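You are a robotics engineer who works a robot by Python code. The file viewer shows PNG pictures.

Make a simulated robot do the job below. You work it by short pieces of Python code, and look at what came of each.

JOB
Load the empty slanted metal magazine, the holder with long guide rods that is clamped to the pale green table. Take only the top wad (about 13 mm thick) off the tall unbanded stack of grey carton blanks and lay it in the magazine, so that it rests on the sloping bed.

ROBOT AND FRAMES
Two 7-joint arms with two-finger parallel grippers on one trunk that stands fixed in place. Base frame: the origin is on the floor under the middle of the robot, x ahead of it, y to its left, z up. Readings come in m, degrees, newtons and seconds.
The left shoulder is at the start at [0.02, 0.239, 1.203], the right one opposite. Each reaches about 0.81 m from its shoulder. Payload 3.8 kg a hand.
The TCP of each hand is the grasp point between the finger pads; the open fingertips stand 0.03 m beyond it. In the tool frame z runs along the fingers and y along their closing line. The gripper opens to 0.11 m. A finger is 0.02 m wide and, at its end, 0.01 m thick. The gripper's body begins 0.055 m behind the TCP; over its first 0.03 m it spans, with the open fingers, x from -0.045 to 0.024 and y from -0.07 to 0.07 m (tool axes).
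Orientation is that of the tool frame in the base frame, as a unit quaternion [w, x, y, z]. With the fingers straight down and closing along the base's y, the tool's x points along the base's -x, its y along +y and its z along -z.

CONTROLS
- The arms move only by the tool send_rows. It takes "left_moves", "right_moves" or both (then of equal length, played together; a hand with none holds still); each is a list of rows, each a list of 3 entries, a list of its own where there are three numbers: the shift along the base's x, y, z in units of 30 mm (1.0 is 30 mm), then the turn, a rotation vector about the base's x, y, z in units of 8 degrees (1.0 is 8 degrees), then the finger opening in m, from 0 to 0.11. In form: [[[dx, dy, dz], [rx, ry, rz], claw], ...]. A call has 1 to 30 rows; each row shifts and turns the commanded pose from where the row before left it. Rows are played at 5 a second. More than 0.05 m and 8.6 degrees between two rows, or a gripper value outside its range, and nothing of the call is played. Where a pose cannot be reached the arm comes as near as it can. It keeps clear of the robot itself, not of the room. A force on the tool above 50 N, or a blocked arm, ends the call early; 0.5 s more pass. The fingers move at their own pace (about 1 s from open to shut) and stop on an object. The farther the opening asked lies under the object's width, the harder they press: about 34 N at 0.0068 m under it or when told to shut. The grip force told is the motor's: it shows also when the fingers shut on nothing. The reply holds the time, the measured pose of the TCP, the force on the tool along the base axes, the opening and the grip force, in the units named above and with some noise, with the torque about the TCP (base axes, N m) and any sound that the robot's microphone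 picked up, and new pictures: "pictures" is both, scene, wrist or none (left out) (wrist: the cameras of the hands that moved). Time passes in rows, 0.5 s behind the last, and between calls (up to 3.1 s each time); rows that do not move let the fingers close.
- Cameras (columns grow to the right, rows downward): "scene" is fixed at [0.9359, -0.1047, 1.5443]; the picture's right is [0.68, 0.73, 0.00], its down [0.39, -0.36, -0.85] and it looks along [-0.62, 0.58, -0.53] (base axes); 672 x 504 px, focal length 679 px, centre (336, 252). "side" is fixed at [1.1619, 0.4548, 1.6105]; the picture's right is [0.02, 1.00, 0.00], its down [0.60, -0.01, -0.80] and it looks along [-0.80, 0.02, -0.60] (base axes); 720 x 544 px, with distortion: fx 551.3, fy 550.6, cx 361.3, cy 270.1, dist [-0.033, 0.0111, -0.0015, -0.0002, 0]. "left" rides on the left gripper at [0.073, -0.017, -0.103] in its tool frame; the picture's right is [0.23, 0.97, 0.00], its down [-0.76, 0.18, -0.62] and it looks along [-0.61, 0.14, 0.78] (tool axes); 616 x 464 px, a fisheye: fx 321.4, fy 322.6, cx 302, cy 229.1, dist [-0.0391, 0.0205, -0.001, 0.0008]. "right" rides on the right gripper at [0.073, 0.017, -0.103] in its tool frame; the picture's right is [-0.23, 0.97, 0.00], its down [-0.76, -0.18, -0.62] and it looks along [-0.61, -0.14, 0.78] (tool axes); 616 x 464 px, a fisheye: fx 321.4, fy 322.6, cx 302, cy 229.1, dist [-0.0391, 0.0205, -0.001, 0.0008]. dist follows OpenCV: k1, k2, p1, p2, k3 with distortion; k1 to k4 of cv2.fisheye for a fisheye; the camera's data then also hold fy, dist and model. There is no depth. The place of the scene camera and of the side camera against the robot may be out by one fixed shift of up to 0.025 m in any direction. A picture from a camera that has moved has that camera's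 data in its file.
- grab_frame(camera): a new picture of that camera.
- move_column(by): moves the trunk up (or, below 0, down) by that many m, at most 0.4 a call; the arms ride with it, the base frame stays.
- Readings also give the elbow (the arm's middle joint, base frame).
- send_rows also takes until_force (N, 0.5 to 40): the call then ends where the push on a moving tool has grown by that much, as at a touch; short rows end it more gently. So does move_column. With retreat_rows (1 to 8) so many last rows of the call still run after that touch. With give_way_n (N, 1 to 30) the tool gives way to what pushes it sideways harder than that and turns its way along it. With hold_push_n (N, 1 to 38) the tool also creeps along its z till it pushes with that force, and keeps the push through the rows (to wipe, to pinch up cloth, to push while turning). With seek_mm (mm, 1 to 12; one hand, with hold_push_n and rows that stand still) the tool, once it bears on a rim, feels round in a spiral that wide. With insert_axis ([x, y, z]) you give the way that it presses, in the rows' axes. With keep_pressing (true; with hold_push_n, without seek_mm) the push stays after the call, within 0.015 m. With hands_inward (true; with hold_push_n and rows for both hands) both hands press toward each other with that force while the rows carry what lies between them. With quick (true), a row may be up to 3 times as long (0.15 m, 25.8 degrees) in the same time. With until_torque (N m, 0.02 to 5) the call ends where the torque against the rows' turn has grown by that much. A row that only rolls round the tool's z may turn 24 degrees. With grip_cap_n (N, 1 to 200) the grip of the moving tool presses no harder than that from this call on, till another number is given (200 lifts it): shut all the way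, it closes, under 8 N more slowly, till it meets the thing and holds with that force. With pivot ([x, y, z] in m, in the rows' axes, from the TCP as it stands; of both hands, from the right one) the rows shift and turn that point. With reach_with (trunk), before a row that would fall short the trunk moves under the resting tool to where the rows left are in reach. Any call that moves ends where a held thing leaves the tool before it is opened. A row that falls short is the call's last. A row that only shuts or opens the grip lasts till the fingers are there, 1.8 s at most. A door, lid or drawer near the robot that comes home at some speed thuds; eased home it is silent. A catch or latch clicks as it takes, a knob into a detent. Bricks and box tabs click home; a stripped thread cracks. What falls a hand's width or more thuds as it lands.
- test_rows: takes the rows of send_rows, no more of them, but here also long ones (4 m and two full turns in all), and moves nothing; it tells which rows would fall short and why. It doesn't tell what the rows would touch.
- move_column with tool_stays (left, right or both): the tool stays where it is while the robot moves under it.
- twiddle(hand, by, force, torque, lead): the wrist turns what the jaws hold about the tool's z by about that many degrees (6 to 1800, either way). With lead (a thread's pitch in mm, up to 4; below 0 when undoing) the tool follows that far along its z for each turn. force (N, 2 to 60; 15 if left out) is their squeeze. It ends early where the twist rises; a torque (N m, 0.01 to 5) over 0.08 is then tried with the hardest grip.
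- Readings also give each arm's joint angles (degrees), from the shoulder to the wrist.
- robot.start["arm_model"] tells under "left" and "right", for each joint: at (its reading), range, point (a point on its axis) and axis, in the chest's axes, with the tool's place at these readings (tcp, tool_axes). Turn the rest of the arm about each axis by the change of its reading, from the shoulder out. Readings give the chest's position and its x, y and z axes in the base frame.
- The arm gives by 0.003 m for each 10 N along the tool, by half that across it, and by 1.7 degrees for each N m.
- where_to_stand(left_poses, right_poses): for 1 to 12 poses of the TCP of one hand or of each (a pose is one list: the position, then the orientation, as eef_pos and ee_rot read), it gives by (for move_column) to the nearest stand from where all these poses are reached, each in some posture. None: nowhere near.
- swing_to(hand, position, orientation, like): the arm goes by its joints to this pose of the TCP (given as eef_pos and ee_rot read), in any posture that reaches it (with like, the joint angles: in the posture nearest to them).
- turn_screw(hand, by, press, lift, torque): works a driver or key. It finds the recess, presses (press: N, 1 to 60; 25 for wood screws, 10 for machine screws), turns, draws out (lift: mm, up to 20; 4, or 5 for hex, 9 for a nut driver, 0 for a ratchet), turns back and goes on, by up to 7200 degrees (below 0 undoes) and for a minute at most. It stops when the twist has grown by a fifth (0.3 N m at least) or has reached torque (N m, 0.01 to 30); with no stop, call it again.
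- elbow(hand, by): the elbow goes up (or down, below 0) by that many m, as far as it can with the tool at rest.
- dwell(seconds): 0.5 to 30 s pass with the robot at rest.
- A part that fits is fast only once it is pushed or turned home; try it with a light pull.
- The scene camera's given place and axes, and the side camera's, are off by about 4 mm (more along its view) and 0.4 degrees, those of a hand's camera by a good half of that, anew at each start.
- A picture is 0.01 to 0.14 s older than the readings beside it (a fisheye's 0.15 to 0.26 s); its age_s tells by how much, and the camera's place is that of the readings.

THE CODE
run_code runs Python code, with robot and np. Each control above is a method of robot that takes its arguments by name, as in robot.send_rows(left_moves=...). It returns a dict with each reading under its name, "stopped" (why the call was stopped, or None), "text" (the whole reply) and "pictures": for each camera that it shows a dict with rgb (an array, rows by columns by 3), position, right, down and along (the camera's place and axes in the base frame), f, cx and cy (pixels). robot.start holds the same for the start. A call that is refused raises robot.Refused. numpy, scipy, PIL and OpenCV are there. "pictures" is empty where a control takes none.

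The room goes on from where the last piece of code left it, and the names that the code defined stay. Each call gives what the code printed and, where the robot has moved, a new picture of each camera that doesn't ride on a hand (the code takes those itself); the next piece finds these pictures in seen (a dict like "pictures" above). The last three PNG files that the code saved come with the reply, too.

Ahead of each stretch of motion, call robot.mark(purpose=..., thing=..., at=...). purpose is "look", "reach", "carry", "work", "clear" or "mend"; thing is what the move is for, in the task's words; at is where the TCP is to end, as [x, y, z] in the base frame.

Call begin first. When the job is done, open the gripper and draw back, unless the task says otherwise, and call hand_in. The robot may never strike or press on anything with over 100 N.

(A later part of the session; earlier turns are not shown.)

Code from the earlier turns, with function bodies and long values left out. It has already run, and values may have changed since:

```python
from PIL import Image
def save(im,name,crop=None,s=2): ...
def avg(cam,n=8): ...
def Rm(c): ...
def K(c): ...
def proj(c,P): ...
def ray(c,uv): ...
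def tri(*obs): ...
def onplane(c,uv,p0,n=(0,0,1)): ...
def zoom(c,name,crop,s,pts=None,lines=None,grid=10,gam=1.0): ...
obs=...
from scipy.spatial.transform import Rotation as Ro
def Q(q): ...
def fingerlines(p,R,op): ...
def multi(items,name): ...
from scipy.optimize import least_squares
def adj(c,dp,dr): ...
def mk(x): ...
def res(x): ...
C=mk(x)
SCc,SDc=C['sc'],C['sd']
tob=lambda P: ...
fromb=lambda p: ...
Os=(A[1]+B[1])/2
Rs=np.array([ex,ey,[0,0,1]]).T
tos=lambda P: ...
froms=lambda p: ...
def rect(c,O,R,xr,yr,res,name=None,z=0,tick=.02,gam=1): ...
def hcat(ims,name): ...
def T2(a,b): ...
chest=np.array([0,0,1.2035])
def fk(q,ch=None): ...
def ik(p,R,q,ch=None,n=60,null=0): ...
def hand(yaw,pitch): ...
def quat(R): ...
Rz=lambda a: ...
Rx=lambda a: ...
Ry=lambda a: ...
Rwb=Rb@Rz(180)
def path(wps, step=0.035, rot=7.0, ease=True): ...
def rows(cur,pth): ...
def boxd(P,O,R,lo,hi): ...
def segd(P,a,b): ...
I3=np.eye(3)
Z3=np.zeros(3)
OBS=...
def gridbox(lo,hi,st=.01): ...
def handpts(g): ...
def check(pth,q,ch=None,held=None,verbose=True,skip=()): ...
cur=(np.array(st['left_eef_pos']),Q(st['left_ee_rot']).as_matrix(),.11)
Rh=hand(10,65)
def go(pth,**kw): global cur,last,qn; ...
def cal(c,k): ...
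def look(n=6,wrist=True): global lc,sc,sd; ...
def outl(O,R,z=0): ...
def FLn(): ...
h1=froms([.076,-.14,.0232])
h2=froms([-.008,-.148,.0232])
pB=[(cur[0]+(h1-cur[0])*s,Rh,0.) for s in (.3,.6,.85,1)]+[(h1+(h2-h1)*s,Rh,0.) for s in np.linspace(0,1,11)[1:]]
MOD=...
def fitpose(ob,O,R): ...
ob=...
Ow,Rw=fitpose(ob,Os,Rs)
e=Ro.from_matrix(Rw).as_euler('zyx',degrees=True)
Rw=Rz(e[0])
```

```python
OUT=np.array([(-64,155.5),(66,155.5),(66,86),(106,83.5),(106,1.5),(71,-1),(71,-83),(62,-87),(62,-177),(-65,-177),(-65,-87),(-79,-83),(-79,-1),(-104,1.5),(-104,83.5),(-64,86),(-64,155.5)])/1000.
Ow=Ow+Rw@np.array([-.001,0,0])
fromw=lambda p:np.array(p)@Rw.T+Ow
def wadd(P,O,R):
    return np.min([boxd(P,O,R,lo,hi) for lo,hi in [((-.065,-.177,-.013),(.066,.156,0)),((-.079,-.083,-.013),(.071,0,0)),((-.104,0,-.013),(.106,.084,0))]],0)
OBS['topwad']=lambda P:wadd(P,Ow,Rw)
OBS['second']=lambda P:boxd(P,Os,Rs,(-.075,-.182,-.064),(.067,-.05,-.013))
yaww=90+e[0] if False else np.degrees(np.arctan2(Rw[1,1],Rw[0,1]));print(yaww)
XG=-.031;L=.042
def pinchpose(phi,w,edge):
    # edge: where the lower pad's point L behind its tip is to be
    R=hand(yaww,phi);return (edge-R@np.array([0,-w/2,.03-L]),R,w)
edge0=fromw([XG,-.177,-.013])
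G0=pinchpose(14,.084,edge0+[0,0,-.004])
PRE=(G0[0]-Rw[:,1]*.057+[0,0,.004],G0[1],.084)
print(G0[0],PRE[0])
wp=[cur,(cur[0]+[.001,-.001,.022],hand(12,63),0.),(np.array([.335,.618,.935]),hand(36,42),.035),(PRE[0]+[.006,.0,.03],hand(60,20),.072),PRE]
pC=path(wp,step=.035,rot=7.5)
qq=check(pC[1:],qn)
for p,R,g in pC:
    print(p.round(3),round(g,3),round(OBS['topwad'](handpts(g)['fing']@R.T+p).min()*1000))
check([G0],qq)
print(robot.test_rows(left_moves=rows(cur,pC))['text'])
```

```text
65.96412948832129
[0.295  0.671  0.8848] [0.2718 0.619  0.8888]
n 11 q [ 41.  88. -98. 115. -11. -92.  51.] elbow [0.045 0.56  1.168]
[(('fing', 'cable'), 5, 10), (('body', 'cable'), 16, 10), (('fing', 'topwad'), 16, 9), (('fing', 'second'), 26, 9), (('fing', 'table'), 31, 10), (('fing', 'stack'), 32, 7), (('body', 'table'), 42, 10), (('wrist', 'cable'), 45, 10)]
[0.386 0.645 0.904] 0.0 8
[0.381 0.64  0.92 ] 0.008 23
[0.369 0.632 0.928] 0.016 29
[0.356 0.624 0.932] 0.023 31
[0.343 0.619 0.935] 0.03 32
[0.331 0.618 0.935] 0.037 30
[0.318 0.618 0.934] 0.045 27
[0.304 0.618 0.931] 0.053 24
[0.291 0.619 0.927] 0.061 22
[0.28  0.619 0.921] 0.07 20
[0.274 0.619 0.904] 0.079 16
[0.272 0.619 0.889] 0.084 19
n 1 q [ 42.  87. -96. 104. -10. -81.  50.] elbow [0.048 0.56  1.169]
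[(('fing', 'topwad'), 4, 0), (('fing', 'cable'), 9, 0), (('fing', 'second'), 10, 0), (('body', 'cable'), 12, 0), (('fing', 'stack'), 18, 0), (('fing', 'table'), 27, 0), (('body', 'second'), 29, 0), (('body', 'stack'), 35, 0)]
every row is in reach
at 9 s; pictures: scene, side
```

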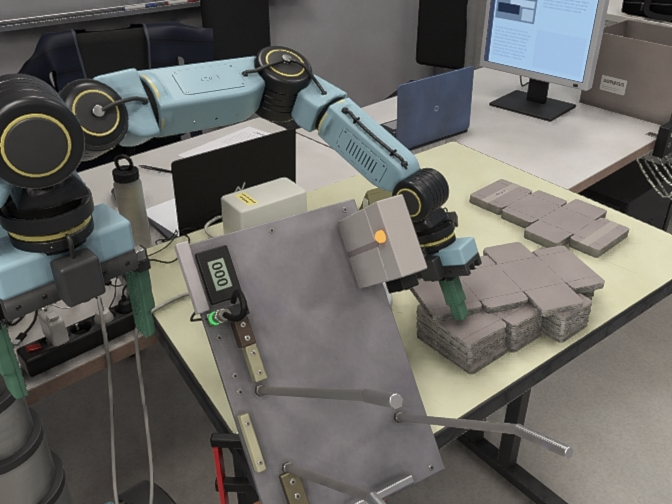

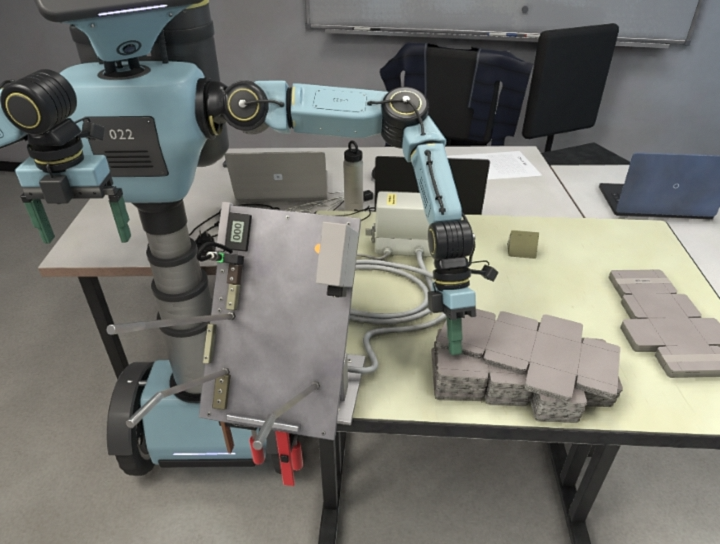

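```python
Rt=np.array([[0,-1,0],[1,0,0],[0,0,1.]])
ims=[]
for z in (.806,.818,.830):
    a=np.array(rect(SDc,np.array([0,0,z]),Rt,(.45,.72),(-.33,-.08),.0006,tick=.05).convert('L'));b=np.array(rect(C['l'],np.array([0,0,z]),Rt,(.45,.72),(-.33,-.08),.0006,tick=.05).convert('L'))
    ims.append(Image.fromarray(np.dstack([a,b,b])))
hcat(ims,'a.png')
```

```text
at 9 s; pictures: a.png
```

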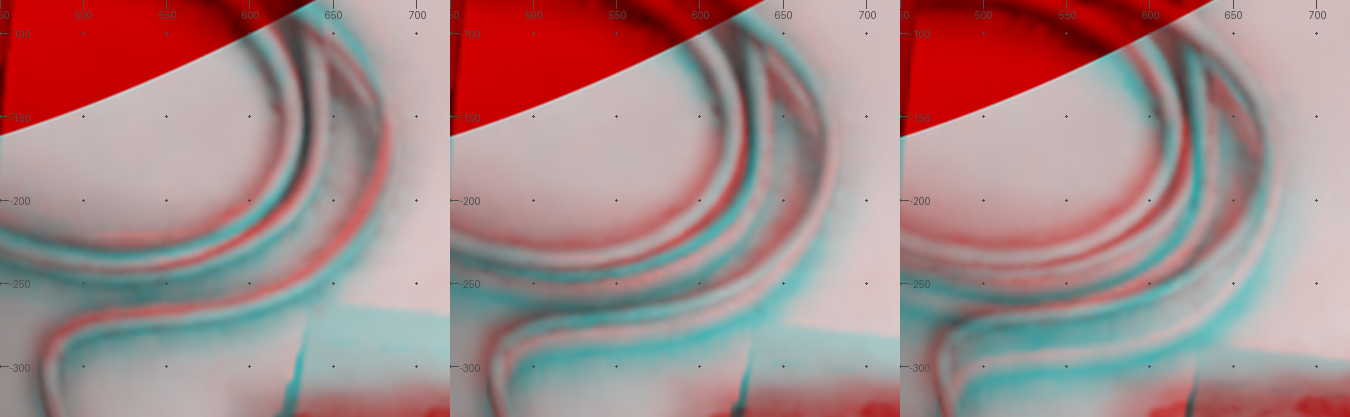

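```python
OBS['cable']=lambda P:boxd(P,Z3,I3,(0,.3,.8),(.28,.69,.817))
robot.mark(purpose='reach',thing='top wad of the tall stack (its overhanging end)',at=G0[0].tolist())
r=go(pC)
look()
Lns=[outl(Ow,Rw),outl(Ow,Rw,-.013)]+FLn()
tgt=fingerlines(G0[0],Ro.from_matrix(G0[1]),.084)
zoom(lc,'a.png',(0,0,616,464),2.2,lines=Lns+tgt,grid=20,gam=.7)
zoom(sd,'b.png',(370,240,640,435),5,lines=Lns)
```

```text
time_s: 11.4
left_eef_pos: [0.2719, 0.6172, 0.8898]
left_ee_rot: [0.129, 0.162, 0.773, 0.6]
left_wrist_force: [-0.1, 0.7, -0.3]
left_torque: [-0.01, 0.01, 0.04]
left_opening: 0.084
left_finger_force: 0.0
left_joint angles: [39.9, 87.4, -96.7, 114.9, -11.0, -92.0, 51.3]
left_elbow: [0.0456, 0.5626, 1.1681]
left joints allow a turn about the tool's z of: [220.0, -120.0]
trunk travel left (down, up): [-0.3, 0.27]
chest position: [-0.0005, 0.0001, 1.204]
chest axes: [[1.0, 0.0001, -0.0001], [-0.0001, 1.0, -0.0001], [0.0001, 0.0001, 1.0]]
stopped None err mm [ 0.1 -1.8  1. ] deg [-0.39 -0.14  0.14]
at 11 s; pictures: scene, side, a.png, b.png
```

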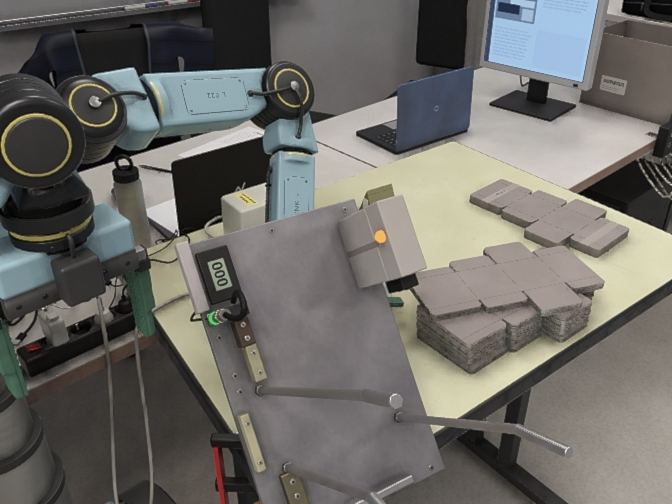

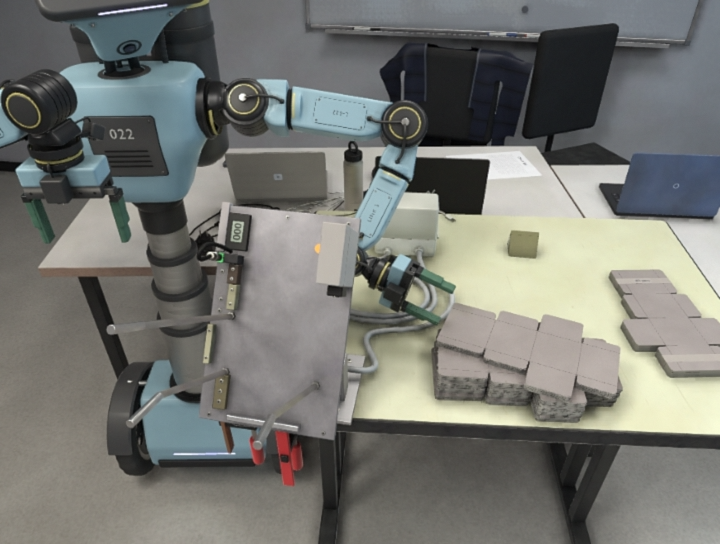

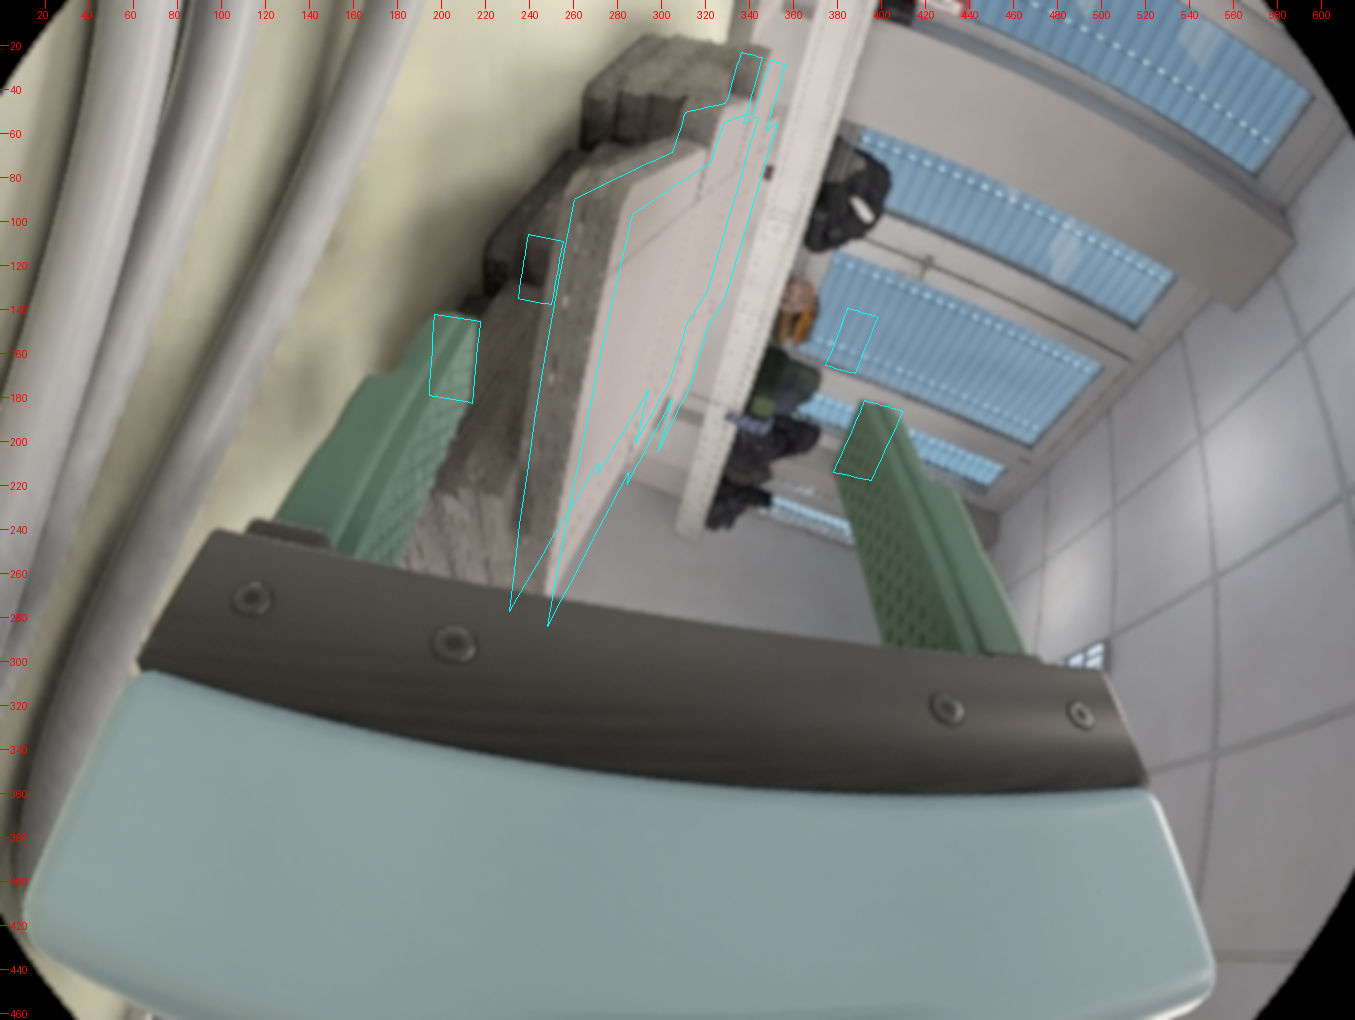

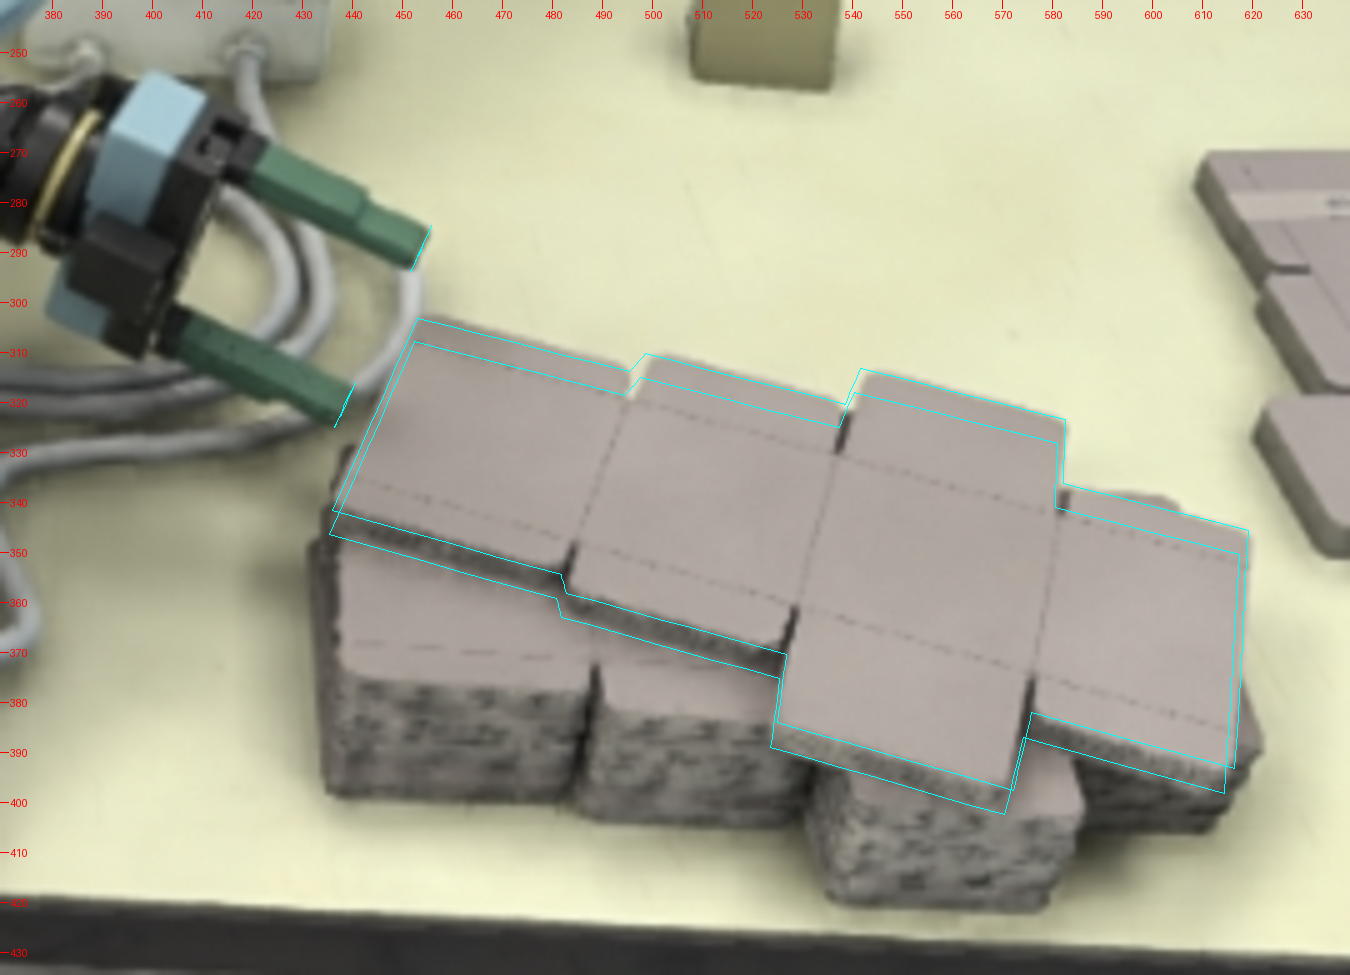

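```python
Ow[2]=.862
edge0=fromw([XG,-.175,-.013]);piv=fromw([XG,.155,-.013])
G0=pinchpose(14,.084,edge0+[0,0,-.0045])
pD=path([cur,G0],step=.016)
def edge_at(al): return piv+Rw@Rx(-al)@Rw.T@(edge0-piv)
pE=[]
for s in (.15,.35,.55,.75,.9,1):
    p,R,w=pinchpose(14-7.5*s,.084-.071*s,edge_at(7.6*s-.6))
    pE.append((p,R,w))
pE+= [(pE[-1][0],pE[-1][1],0.)]
for p,R,g in pD+pE: print(p,round(g,3))
check(pD+pE,qn,skip=('topwad',))
F0=np.array(last['left_wrist_force']);T0=np.array(last['left_torque'])
r=go(pD,until_force=8)
if r['stopped'] is None:
    lc1=robot.grab_frame(camera='left')['pictures']['left']
    r=go(pE)
look()
zoom(lc1,'a.png',(100,0,500,320),2.5,grid=20,gam=.7)
zoom(lc,'b.png',(100,0,500,320),2.5,grid=20,gam=.7)
zoom(sd,'c.png',(370,240,640,435),5)
```

```text
[0.2748 0.6257 0.888 ] 0.084
[0.2808 0.6392 0.8864] 0.084
[0.2868 0.6526 0.8848] 0.084
[0.2928 0.6661 0.8832] 0.084
[0.2958 0.6729 0.8823] 0.084
[0.295  0.6711 0.8852] 0.073
[0.2942 0.6692 0.8875] 0.059
[0.2936 0.6678 0.8897] 0.045
[0.2932 0.667  0.8918] 0.031
[0.2931 0.6668 0.8933] 0.02
[0.2931 0.6667 0.8943] 0.013
[0.2931 0.6667 0.8943] 0.0
n 12 q [ 40.  85. -96. 103. -15. -89.  53.] elbow [0.054 0.558 1.159]
[(('fing', 'second'), 9, 5), (('fing', 'cable'), 10, 4), (('fing', 'stack'), 17, 6), (('body', 'cable'), 18, 4), (('fing', 'table'), 25, 4), (('body', 'second'), 27, 4), (('body', 'stack'), 32, 4), (('body', 'table'), 35, 4)]
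time_s: 14.2
left_eef_pos: [0.297, 0.6718, 0.8827]
left_ee_rot: [0.129, 0.162, 0.773, 0.6]
left_wrist_force: [-0.1, -1.1, -0.1]
left_torque: [-0.01, -0.03, 0.0]
left_opening: 0.084
left_finger_force: 0.0
left_joint angles: [40.5, 86.8, -94.5, 103.2, -9.8, -80.5, 50.6]
left_elbow: [0.0481, 0.5595, 1.166]
left joints allow a turn about the tool's z of: [220.0, -120.0]
trunk travel left (down, up): [-0.3, 0.27]
chest position: [-0.0006, -0.0001, 1.2041]
chest axes: [[1.0, 0.0, 0.0], [0.0, 1.0, 0.0001], [0.0, -0.0001, 1.0]]
stopped None err mm [ 1.2 -1.1  0.4] deg [-0.39 -0.14  0.14]
time_s: 16.5
left_eef_pos: [0.2951, 0.6655, 0.8934]
left_ee_rot: [0.138, 0.156, 0.729, 0.652]
left_wrist_force: [-0.1, 0.4, 0.1]
left_torque: [0.18, -0.02, -0.04]
left_opening: 0.0128
left_finger_force: 30.8
left_joint angles: [39.1, 84.9, -95.1, 103.1, -15.4, -88.9, 52.3]
left_elbow: [0.0522, 0.5543, 1.1552]
left joints allow a turn about the tool's z of: [220.0, -120.0]
trunk travel left (down, up): [-0.3, 0.27]
chest position: [-0.0006, 0.0001, 1.2041]
chest axes: [[1.0, 0.0, 0.0], [0.0, 1.0, -0.0001], [0.0, 0.0001, 1.0]]
stopped None err mm [ 2.  -1.2 -0.9] deg [ 0.13  0.08 -0.01]
at 17 s; pictures: scene, side, a.png, b.png, c.png
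```

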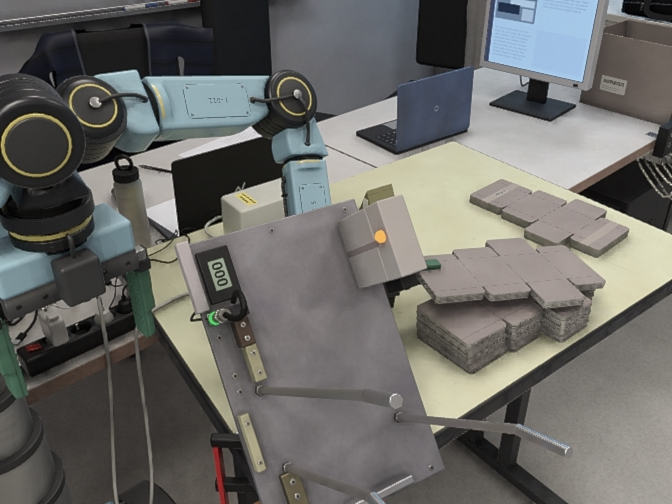

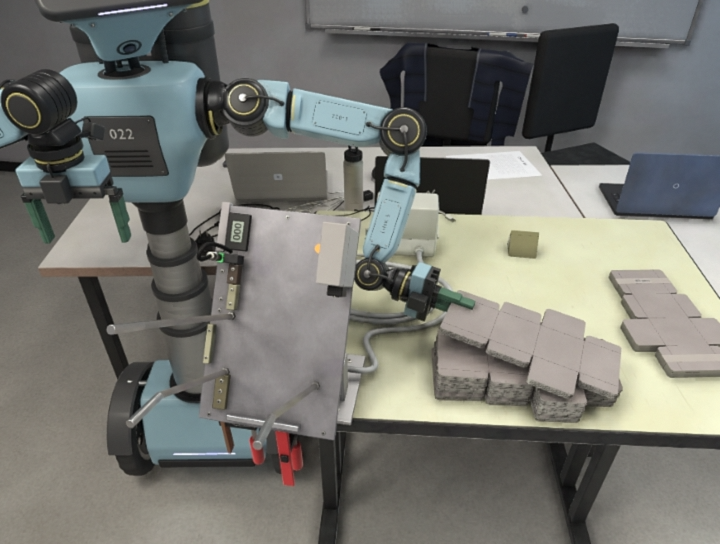

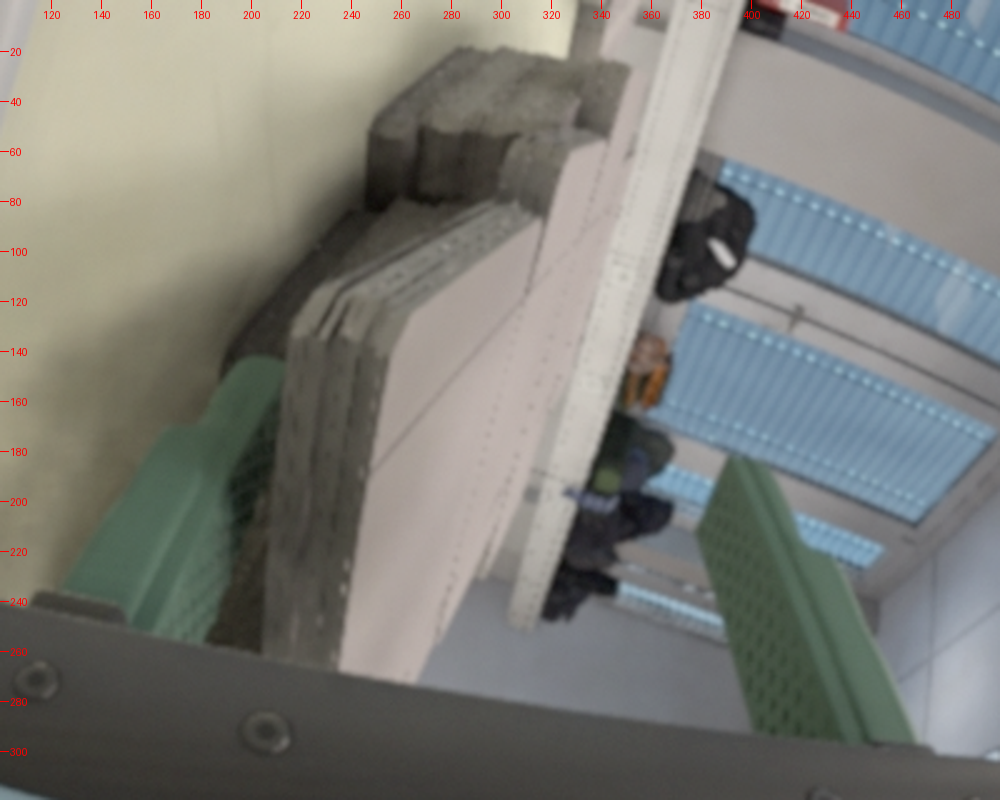

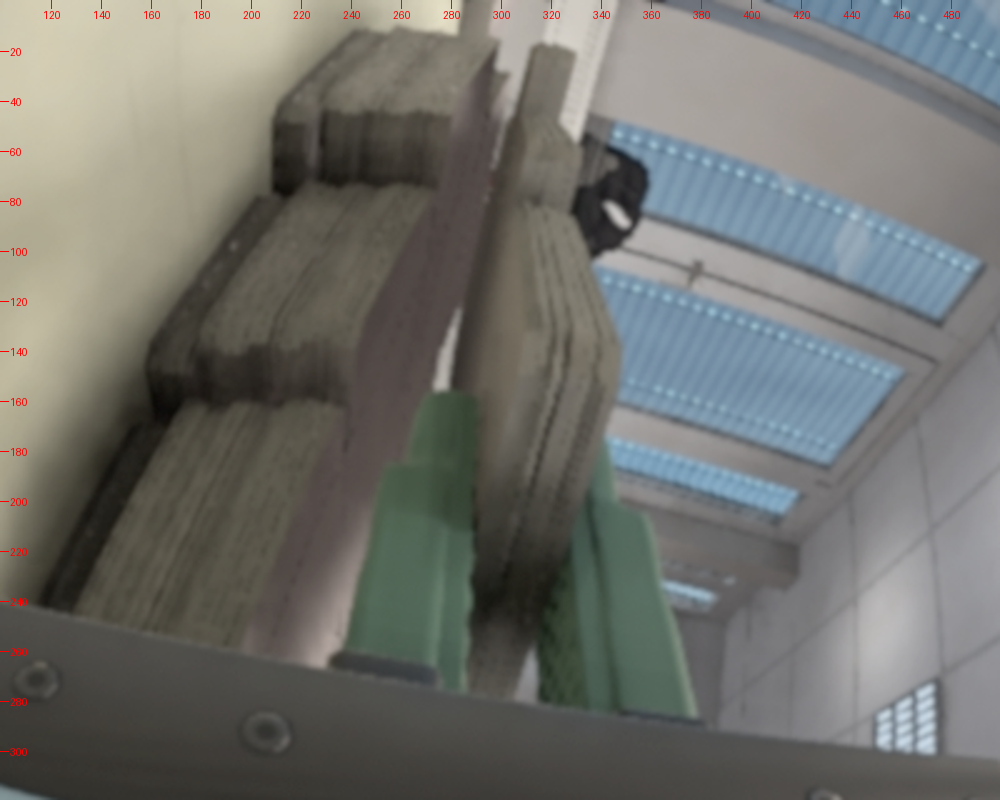

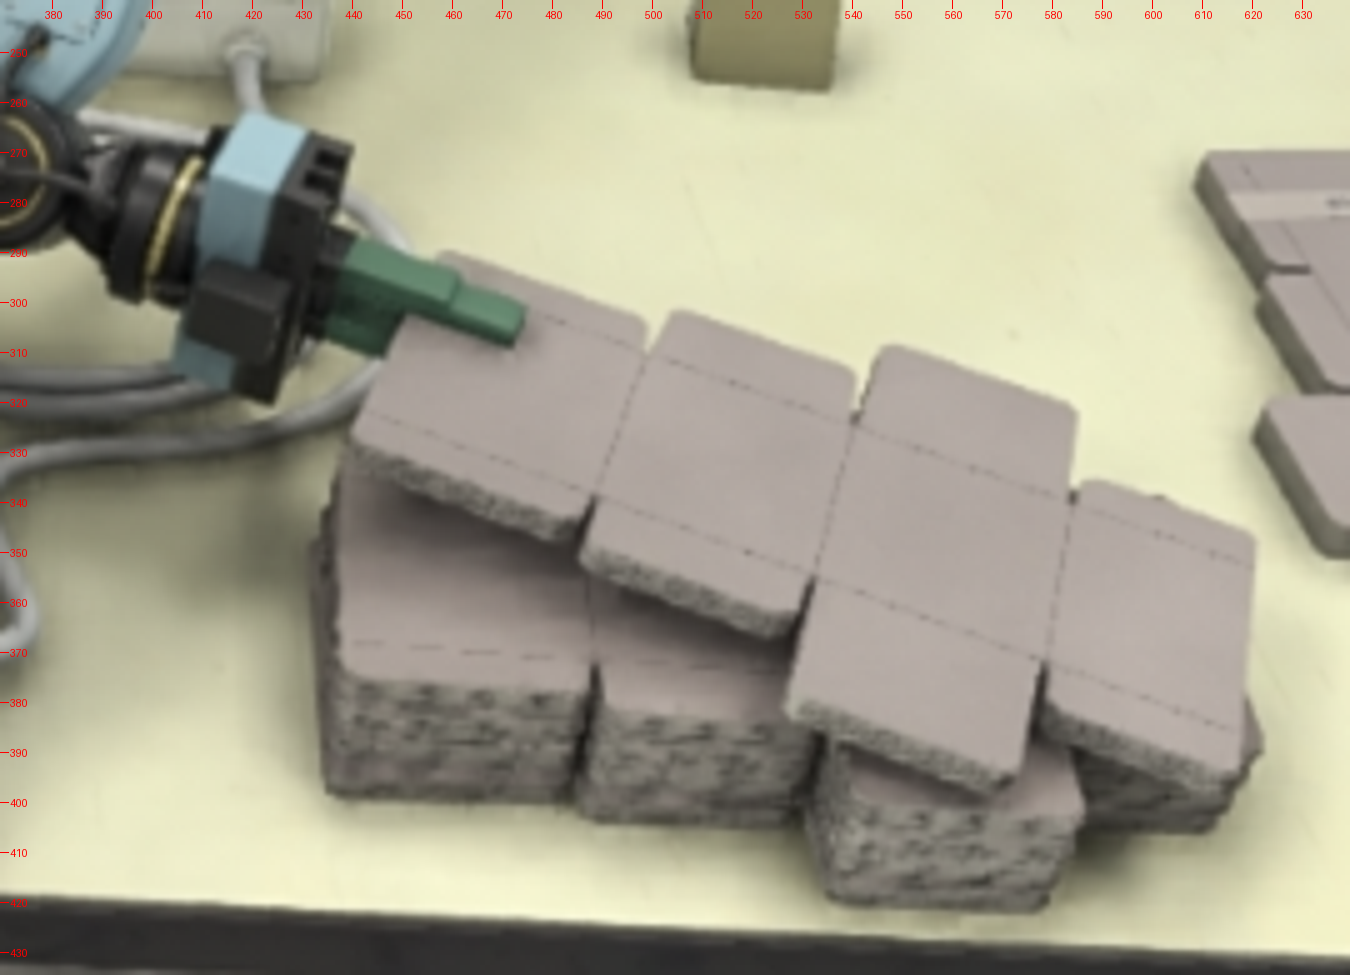

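```python
# wad frame in tool frame (nominal)
Rtw=np.array([[-1,0,0],[0,0,1],[0,1,0.]])   # columns: wad x,y,z in tool axes
ptw=np.array([XG,.0065,.163])
def densify(O,st=.006):
    return np.concatenate([np.linspace(O[i],O[i+1],max(2,int(np.linalg.norm(O[i+1]-O[i])/st)+1)) for i in range(len(O)-1)])
def wadpts():
    E=densify(OUT,.003);G=gridbox((-.06,-.17,0),(.06,.15,0),.012)[:,:2];G2=gridbox((-.1,.005,0),(.1,.08,0),.012)[:,:2];A=np.r_[E,G,G2]
    return np.r_[np.c_[A,np.zeros(len(A))],np.c_[A,np.full(len(A),-.013)]]
WP=wadpts()
def tool_for(Owad,Rwad):
    R=Rwad@Rtw.T;return Owad-R@ptw,R
def bedpose(u,v,n,tilt=0,g=0.):
    # wad origin (y=0 crease, centre) at u,v; its underside there at n; tilt lifts the gripped end
    Rwad=Rwb@Rx(-tilt);return (*tool_for(fromb([u,v,n])+Rwad[:,2]*.013,Rwad),g)
held=WP@Rtw.T+ptw
for k in('topwad','second'):OBS.pop(k,None)
STG=bedpose(.128+.045,.181,.335)
print(STG)
def joints(pth,q,ch=None):
    for p,R,g in pth:
        q1,e=ik(p,R,q,ch);print(p.round(3),q1.round(0),'dq',abs(q1-q).max().round(0),'elb',fk(q1,ch)[2][3].round(2),round(e,4));q=q1
    return q
wp=[cur,(np.array([.296,.672,.96]),hand(66,6),0.),(np.array([.365,.66,1.12]),hand(48,15),0.),(np.array([.52,.53,1.275]),hand(12,38),0.),STG]
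pF=path(wp,step=.038,rot=6)
check(pF[1:],qn,held=held)
qq=joints(pF,qn)
pIn=path([STG,bedpose(.128,.181,.325),bedpose(.128,.181,.01,2)],step=.04)
joints(pIn,qq)
print(robot.test_rows(left_moves=rows(cur,pF))['text'])
```

```text
(array([0.6059, 0.3595, 1.296 ]), array([[ 0.2112,  0.7724,  0.599 ],
       [ 0.9775, -0.1669, -0.1294],
       [-0.    ,  0.6128, -0.7903]]), 0.0)
n 19 q [  91.   37.  -36.   67.   59. -101.  -87.] elbow [0.287 0.42  1.231]
[(('wad', 'r3'), 18, 16), (('wad', 'r1'), 27, 18), (('fore', 'bed'), 42, 4), (('wrist', 'bed'), 44, 4), (('upper', 'bed'), 54, 16), (('wad', 'r2'), 54, 18), (('body', 'stack'), 54, 0), (('wad', 'stack'), 60, 0)]
[0.293 0.669 0.913] [ 40.  88. -94. 106. -15. -88.  51.] dq 3.0 elb [0.05 0.56 1.17] 0.0
[0.295 0.672 0.95 ] [ 43.  93. -92. 111. -14. -87.  46.] dq 5.0 elb [0.03 0.56 1.19] 0.0
[0.3   0.672 0.988] [ 45.  98. -89. 115. -12. -85.  41.] dq 5.0 elb [0.01 0.56 1.21] 0.0
[0.312 0.67  1.023] [ 48. 102. -86. 119. -10. -80.  36.] dq 6.0 elb [-0.01  0.56  1.23] 0.0
[0.328 0.668 1.057] [ 50. 106. -81. 120.  -6. -73.  29.] dq 7.0 elb [-0.02  0.56  1.24] 0.0
[0.346 0.664 1.09 ] [ 52. 108. -76. 121.   1. -65.  22.] dq 8.0 elb [-0.03  0.55  1.25] 0.0001
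[0.364 0.66  1.119] [ 53. 110. -70. 120.   9. -57.  13.] dq 9.0 elb [-0.04  0.55  1.26] 0.0001
[0.383 0.653 1.146] [ 53. 110. -63. 118.  20. -51.   2.] dq 11.0 elb [-0.04  0.55  1.27] 0.0001
[0.403 0.642 1.173] [ 51. 109. -54. 115.  33. -48. -11.] dq 13.0 elb [-0.03  0.55  1.27] 0.0
[0.425 0.626 1.198] [ 48. 106. -44. 112.  46. -49. -25.] dq 14.0 elb [-0.02  0.55  1.27] 0.0
[0.448 0.607 1.222] [ 47. 100. -34. 107.  56. -54. -39.] dq 14.0 elb [0.01 0.56 1.25] 0.0
[0.47  0.586 1.243] [ 48.  88. -23. 103.  60. -67. -53.] dq 14.0 elb [0.05 0.56 1.21] 0.0
[0.493 0.562 1.26 ] [ 58.  75. -20.  97.  58. -80. -64.] dq 13.0 elb [0.11 0.55 1.18] 0.0
[0.514 0.537 1.273] [ 67.  67. -23.  92.  57. -87. -70.] dq 9.0 elb [0.16 0.53 1.18] 0.0001
[0.534 0.511 1.28 ] [ 74.  61. -26.  87.  57. -92. -75.] dq 7.0 elb [0.19 0.51 1.18] 0.0
[0.553 0.479 1.286] [ 79.  55. -28.  83.  57. -95. -79.] dq 6.0 elb [0.22 0.49 1.19] 0.0
[0.57  0.446 1.291] [ 83.  50. -31.  78.  58. -98. -81.] dq 5.0 elb [0.24 0.48 1.2 ] 0.0
[0.585 0.412 1.294] [  87.   45.  -33.   74.   58. -100.  -84.] dq 5.0 elb [0.26 0.45 1.21] 0.0
[0.599 0.377 1.296] [  90.   40.  -35.   69.   58. -101.  -86.] dq 5.0 elb [0.28 0.43 1.23] 0.0
[0.606 0.359 1.296] [  91.   37.  -36.   67.   59. -101.  -87.] dq 3.0 elb [0.29 0.42 1.23] 0.0
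[0.601 0.34  1.295] [  90.   37.  -36.   71.   59. -102.  -83.] dq 4.0 elb [0.29 0.42 1.23] 0.0
[0.577 0.317 1.285] [  86.   38.  -35.   81.   60. -105.  -77.] dq 10.0 elb [0.29 0.42 1.21] 0.0
[0.543 0.318 1.264] [  80.   43.  -32.   92.   63. -107.  -71.] dq 11.0 elb [0.27 0.45 1.19] 0.0001
[0.511 0.321 1.241] [  74.   48.  -29.  102.   66. -107.  -67.] dq 10.0 elb [0.25 0.47 1.17] 0.0
[0.48  0.326 1.216] [  67.   53.  -25.  111.   69. -106.  -64.] dq 9.0 elb [0.22 0.49 1.15] 0.0
[0.45  0.333 1.19 ] [  59.   58.  -21.  119.   72. -103.  -61.] dq 8.0 elb [0.19 0.51 1.14] 0.0
[0.421 0.341 1.165] [ 48.  66. -15. 125.  75. -98. -60.] dq 11.0 elb [0.14 0.53 1.13] 0.0
[0.392 0.351 1.139] [ 31.  75.  -5. 132.  78. -88. -59.] dq 17.0 elb [0.09 0.55 1.15] 0.0
[0.364 0.363 1.113] [  3.  73.  21. 137.  77. -88. -61.] dq 28.0 elb [0.05 0.55 1.12] 0.0001
[0.35  0.369 1.1  ] [ -2.  67.  28. 139.  75. -92. -64.] dq 7.0 elb [0.04 0.54 1.09] 0.0001
every row is in reach
at 17 s; pictures: scene, side
```

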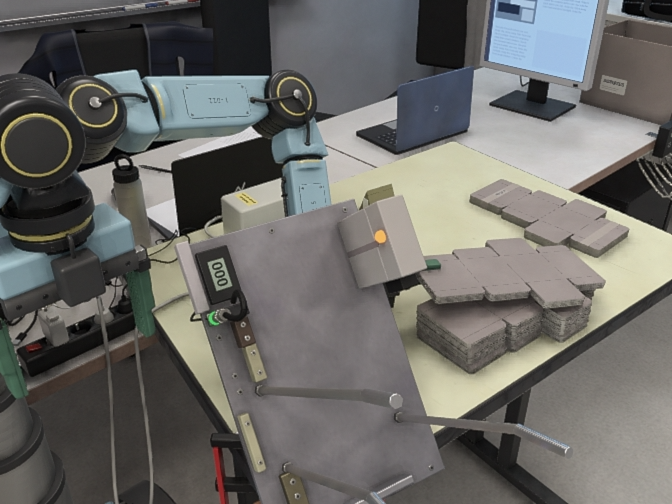

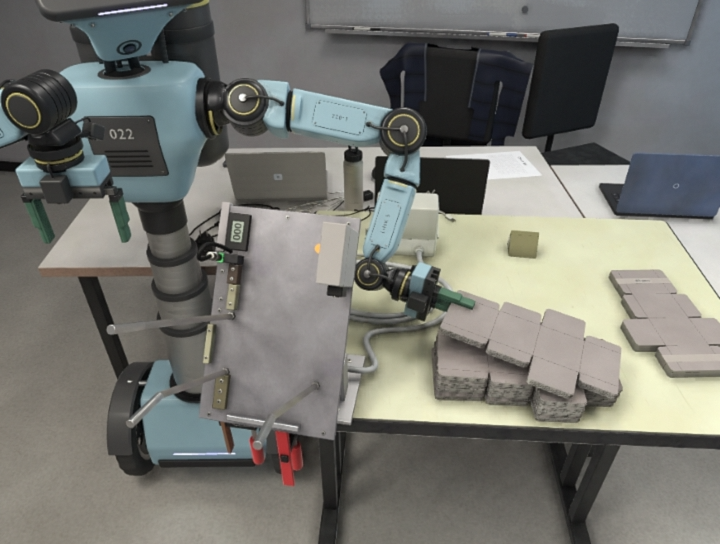

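```python
for up in (.15,.2):
    ch=chest+[0,0,up];c1=(cur[0]+[0,0,up],cur[1],0.)
    print('UP',up)
    for s in (.25,.5,.75,1): check([(cur[0]+[0,0,up*s],cur[1],0.)],qn,chest+[0,0,up*s],held=held) if up==.2 else None
    wp=[c1,(np.array([.37,.665,1.16]),hand(47,16),0.),(np.array([.525,.53,1.285]),hand(12,38),0.),STG]
    pF=path(wp,step=.038,rot=6)
    check(pF,qn,ch,held=held)
    qq=joints(pF,qn,ch)
    joints(pIn,qq,ch);check(pIn,qq,ch)
```

```text
UP 0.15
n 17 q [ 75.  51. -49.  83.  68. -80. -78.] elbow [0.239 0.475 1.316]
[(('wad', 'r3'), 19, 15), (('wad', 'r1'), 27, 16), (('fore', 'bed'), 47, 1), (('wrist', 'bed'), 48, 1), (('wad', 'r2'), 54, 16), (('fore', 'box'), 71, 1), (('wrist', 'box'), 71, 1), (('body', 'bed'), 83, 1)]
[0.302 0.667 1.061] [ 41.  88. -94. 106. -16. -85.  50.] dq 4.0 elb [0.04 0.56 1.32] 0.0
[0.321 0.666 1.093] [ 44.  93. -92. 110. -16. -78.  44.] dq 7.0 elb [0.03 0.56 1.34] 0.0
[0.342 0.666 1.124] [ 46.  97. -88. 112. -14. -69.  38.] dq 9.0 elb [0.01 0.56 1.36] 0.0
[0.363 0.665 1.152] [ 49. 100. -84. 112. -10. -60.  32.] dq 9.0 elb [0.   0.56 1.37] 0.0
[0.385 0.662 1.177] [ 50. 102. -79. 112.  -3. -51.  23.] dq 9.0 elb [-0.01  0.56  1.38] 0.0001
[0.408 0.652 1.2  ] [ 51. 102. -74. 111.   7. -45.  12.] dq 11.0 elb [-0.01  0.56  1.39] 0.0
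[0.431 0.636 1.222] [ 51. 101. -67. 110.  19. -41.  -2.] dq 14.0 elb [-0.    0.56  1.38] 0.0
[0.454 0.615 1.243] [ 51.  99. -59. 108.  33. -41. -17.] dq 16.0 elb [0.01 0.56 1.38] 0.0
[0.476 0.591 1.261] [ 51.  94. -53. 106.  46. -44. -32.] dq 15.0 elb [0.03 0.56 1.37] 0.0
[0.498 0.565 1.274] [ 54.  89. -49. 104.  54. -50. -45.] dq 12.0 elb [0.05 0.56 1.35] 0.0
[0.519 0.539 1.283] [ 57.  83. -46. 101.  60. -56. -54.] dq 9.0 elb [0.08 0.56 1.34] 0.0
[0.538 0.511 1.288] [ 61.  77. -45.  97.  63. -62. -61.] dq 7.0 elb [0.11 0.55 1.33] 0.0
[0.556 0.48  1.291] [ 64.  70. -45.  94.  65. -68. -67.] dq 6.0 elb [0.14 0.54 1.32] 0.0
[0.572 0.446 1.293] [ 68.  65. -46.  92.  66. -72. -71.] dq 6.0 elb [0.17 0.52 1.31] 0.0
[0.587 0.412 1.295] [ 71.  59. -47.  89.  66. -76. -74.] dq 6.0 elb [0.2  0.5  1.31] 0.0
[0.6   0.377 1.296] [ 74.  54. -49.  85.  67. -79. -77.] dq 5.0 elb [0.23 0.48 1.31] 0.0
[0.606 0.359 1.296] [ 75.  51. -49.  83.  68. -80. -78.] dq 3.0 elb [0.24 0.47 1.32] 0.0
[0.601 0.34  1.295] [ 75.  50. -50.  87.  67. -81. -74.] dq 4.0 elb [0.24 0.47 1.31] 0.0
[0.577 0.317 1.285] [ 72.  52. -50.  95.  66. -82. -68.] dq 8.0 elb [0.23 0.48 1.31] 0.0
[0.543 0.318 1.264] [ 68.  58. -49. 104.  66. -80. -63.] dq 9.0 elb [0.2 0.5 1.3] 0.0
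[0.511 0.321 1.241] [ 63.  64. -49. 112.  66. -77. -60.] dq 8.0 elb [0.17 0.52 1.3 ] 0.0
[0.48  0.326 1.216] [ 57.  69. -49. 119.  65. -73. -57.] dq 7.0 elb [0.14 0.53 1.3 ] 0.0
[0.45  0.333 1.19 ] [ 52.  76. -49. 125.  64. -67. -54.] dq 6.0 elb [0.11 0.55 1.31] 0.0
[0.421 0.341 1.165] [ 46.  82. -51. 129.  61. -60. -51.] dq 7.0 elb [0.08 0.56 1.32] 0.0
[0.392 0.351 1.139] [ 41.  89. -53. 133.  57. -52. -48.] dq 8.0 elb [0.05 0.56 1.34] 0.0
[0.364 0.363 1.113] [ 36.  94. -58. 135.  50. -44. -43.] dq 8.0 elb [0.03 0.56 1.36] 0.0
[0.35  0.369 1.1  ] [ 34.  97. -60. 136.  46. -40. -41.] dq 4.0 elb [0.03 0.56 1.37] 0.0
n 10 q [ 34.  97. -60. 136.  46. -40. -41.] elbow [0.025 0.562 1.372]
[(('fing', 'bed'), 7, 9), (('body', 'bed'), 15, 9), (('fing', 'box'), 35, 9), (('body', 'box'), 40, 9), (('cam', 'bed'), 50, 9), (('wrist', 'bed'), 50, 9), (('body', 'left_bits'), 57, 8), (('cam', 'box'), 71, 9)]
UP 0.2
n 1 q [ 39.  85. -95. 103. -15. -89.  52.] elbow [0.053 0.558 1.208]
[(('wad', 'stack'), 51, 0), (('body', 'stack'), 53, 0), (('body', 'cable'), 72, 0), (('fing', 'stack'), 82, 0), (('body', 'table'), 89, 0), (('wrist', 'cable'), 91, 0), (('fore', 'cable'), 94, 0), (('cam', 'cable'), 98, 0)]
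n 1 q [ 39.  85. -95. 103. -15. -89.  52.] elbow [0.053 0.558 1.258]
[(('fore', 'bed'), 86, 0), (('wrist', 'bed'), 90, 0), (('body', 'stack'), 95, 0), (('fore', 'box'), 99, 0), (('wad', 'stack'), 101, 0), (('wrist', 'box'), 102, 0), (('body', 'bed'), 105, 0), (('body', 'box'), 118, 0)]
n 1 q [ 39.  85. -95. 103. -15. -89.  52.] elbow [0.053 0.558 1.308]
[(('fore', 'bed'), 60, 0), (('wrist', 'bed'), 62, 0), (('fore', 'box'), 78, 0), (('wrist', 'box'), 80, 0), (('body', 'bed'), 94, 0), (('body', 'box'), 103, 0), (('cam', 'bed'), 140, 0), (('body', 'stack'), 143, 0)]
n 1 q [ 39.  85. -95. 103. -15. -89.  52.] elbow [0.053 0.558 1.358]
[(('fore', 'bed'), 50, 0), (('wrist', 'bed'), 52, 0), (('fore', 'box'), 74, 0), (('wrist', 'box'), 75, 0), (('body', 'bed'), 86, 0), (('body', 'box'), 99, 0), (('cam', 'bed'), 132, 0), (('fing', 'bed'), 138, 0)]
n 17 q [ 74.  54. -58.  85.  69. -71. -75.] elbow [0.224 0.486 1.361]
[(('wad', 'r3'), 19, 15), (('wad', 'r1'), 27, 16), (('fore', 'bed'), 50, 0), (('wrist', 'bed'), 51, 0), (('wad', 'r2'), 54, 16), (('fore', 'box'), 75, 0), (('wrist', 'box'), 75, 0), (('body', 'bed'), 82, 1)]
[0.304 0.667 1.103] [ 40.  87. -94. 104. -16. -85.  50.] dq 4.0 elb [0.05 0.56 1.37] 0.0
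[0.325 0.666 1.122] [ 42.  90. -93. 106. -17. -77.  47.] dq 8.0 elb [0.04 0.56 1.38] 0.0
[0.346 0.666 1.14 ] [ 45.  93. -90. 107. -17. -69.  42.] dq 8.0 elb [0.03 0.56 1.39] 0.0
[0.367 0.665 1.158] [ 47.  95. -88. 107. -15. -60.  38.] dq 9.0 elb [0.02 0.56 1.4 ] 0.0
[0.389 0.661 1.177] [ 49.  97. -85. 107. -11. -51.  31.] dq 9.0 elb [0.01 0.56 1.41] 0.0
[0.411 0.65  1.198] [ 50.  98. -80. 107.  -3. -44.  21.] dq 10.0 elb [0.01 0.56 1.42] 0.0001
[0.434 0.633 1.22 ] [ 52.  97. -75. 107.   9. -40.   8.] dq 14.0 elb [0.01 0.56 1.42] 0.0
[0.456 0.613 1.241] [ 52.  96. -69. 106.  23. -38.  -8.] dq 16.0 elb [0.02 0.56 1.42] 0.0
[0.478 0.589 1.259] [ 54.  93. -64. 105.  36. -39. -24.] dq 16.0 elb [0.04 0.56 1.41] 0.0
[0.499 0.563 1.274] [ 56.  89. -60. 104.  48. -43. -38.] dq 14.0 elb [0.05 0.56 1.4 ] 0.0
[0.52  0.537 1.284] [ 59.  84. -58. 101.  55. -48. -49.] dq 11.0 elb [0.08 0.56 1.39] 0.0001
[0.539 0.51  1.288] [ 62.  79. -56.  98.  61. -53. -57.] dq 8.0 elb [0.1  0.55 1.38] 0.0
[0.557 0.479 1.291] [ 65.  73. -56.  96.  64. -58. -63.] dq 6.0 elb [0.13 0.54 1.37] 0.0
[0.573 0.446 1.293] [ 68.  68. -56.  93.  66. -62. -67.] dq 5.0 elb [0.16 0.53 1.36] 0.0
[0.587 0.412 1.295] [ 70.  62. -57.  90.  67. -66. -71.] dq 5.0 elb [0.19 0.51 1.36] 0.0
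[0.6   0.377 1.296] [ 73.  57. -58.  87.  69. -70. -74.] dq 5.0 elb [0.21 0.5  1.36] 0.0
[0.606 0.359 1.296] [ 74.  54. -58.  85.  69. -71. -75.] dq 3.0 elb [0.22 0.49 1.36] 0.0
[0.601 0.34  1.295] [ 74.  54. -59.  89.  68. -72. -72.] dq 4.0 elb [0.23 0.48 1.36] 0.0
[0.577 0.317 1.285] [ 72.  56. -59.  97.  66. -72. -65.] dq 8.0 elb [0.22 0.49 1.35] 0.0
[0.543 0.318 1.264] [ 68.  61. -59. 105.  65. -70. -61.] dq 9.0 elb [0.19 0.51 1.35] 0.0
[0.511 0.321 1.241] [ 63.  66. -60. 113.  63. -67. -57.] dq 7.0 elb [0.16 0.52 1.35] 0.0
[0.48  0.326 1.216] [ 59.  72. -61. 119.  61. -63. -54.] dq 6.0 elb [0.14 0.54 1.35] 0.0
[0.45  0.333 1.19 ] [ 54.  77. -62. 124.  57. -58. -51.] dq 5.0 elb [0.11 0.55 1.36] 0.0
[0.421 0.341 1.165] [ 50.  82. -64. 127.  53. -53. -47.] dq 6.0 elb [0.08 0.55 1.37] 0.0
[0.392 0.351 1.139] [ 45.  86. -67. 130.  47. -47. -43.] dq 6.0 elb [0.06 0.56 1.38] 0.0
[0.364 0.363 1.113] [ 40.  90. -71. 132.  39. -41. -38.] dq 8.0 elb [0.05 0.56 1.39] 0.0
[0.35  0.369 1.1  ] [ 38.  92. -73. 132.  35. -38. -35.] dq 5.0 elb [0.04 0.56 1.39] 0.0
n 10 q [ 38.  92. -73. 132.  35. -38. -35.] elbow [0.039 0.562 1.394]
[(('fing', 'bed'), 7, 9), (('body', 'bed'), 15, 9), (('fing', 'box'), 35, 9), (('body', 'box'), 40, 9), (('cam', 'bed'), 50, 9), (('wrist', 'bed'), 50, 9), (('body', 'left_bits'), 57, 8), (('cam', 'box'), 71, 9)]
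at 17 s; pictures: none, as the robot has not moved
```

```python
STG=bedpose(.128+.045,.181,.342)
robot.mark(purpose='carry',thing='top wad of carton blanks, to the magazine',at=bedpose(.128,.180,.009,2.7)[0].tolist())
r=robot.move_column(by=.17);last=r;print(r['text'])
dz=r['chest position'][2]-1.2036;chest=chest+[0,0,dz];print(dz)
cur=(cur[0]+[0,0,dz],cur[1],0.);qn=np.array(r['left_joint angles'])
print(np.array(r['left_eef_pos'])-cur[0])
look()
def wadnow():
    p=np.array(last['left_eef_pos']);R=Q(last['left_ee_rot']).as_matrix();return p+R@ptw,R@Rtw
O_,R_=wadnow()
zoom(sd,'a.png',(400,170,680,350),5,lines=[outl(O_,R_),outl(O_,R_,-.013)])
zoom(sc,'b.png',(400,100,650,250),5,lines=[outl(O_,R_),outl(O_,R_,-.013)])
```

```text
time_s: 19.1
left_eef_pos: [0.295, 0.6651, 1.062]
left_ee_rot: [0.138, 0.157, 0.732, 0.649]
left_wrist_force: [1.4, -0.5, -4.4]
left_torque: [-0.61, 0.41, 0.0]
left_opening: 0.0128
left_finger_force: 30.8
left_joint angles: [39.7, 85.1, -95.9, 103.4, -15.3, -88.5, 52.4]
left_elbow: [0.0548, 0.5586, 1.3259]
right_eef_pos: [0.4199, 0.0385, 1.3413]
right_ee_rot: [0.0, 0.0, 1.0, 0.0]
right_wrist_force: [0.3, 1.0, -0.1]
right_torque: [0.0, 0.0, 0.0]
right_opening: 0.1099
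right_finger_force: 0.1
right_joint angles: [97.4, 3.3, -70.9, 80.5, -85.5, 110.4, -100.7]
right_elbow: [0.3397, -0.2288, 1.4249]
trunk travel left (down, up): [-0.47, 0.1]
chest position: [-0.0001, 0.0008, 1.3741]
chest axes: [[1.0, 0.0, -0.0003], [0.0, 1.0, -0.0006], [0.0003, 0.0006, 1.0]]
0.1705000000000001
[ 0.0019 -0.0016 -0.0028]
at 19 s; pictures: scene, side, a.png, b.png
```

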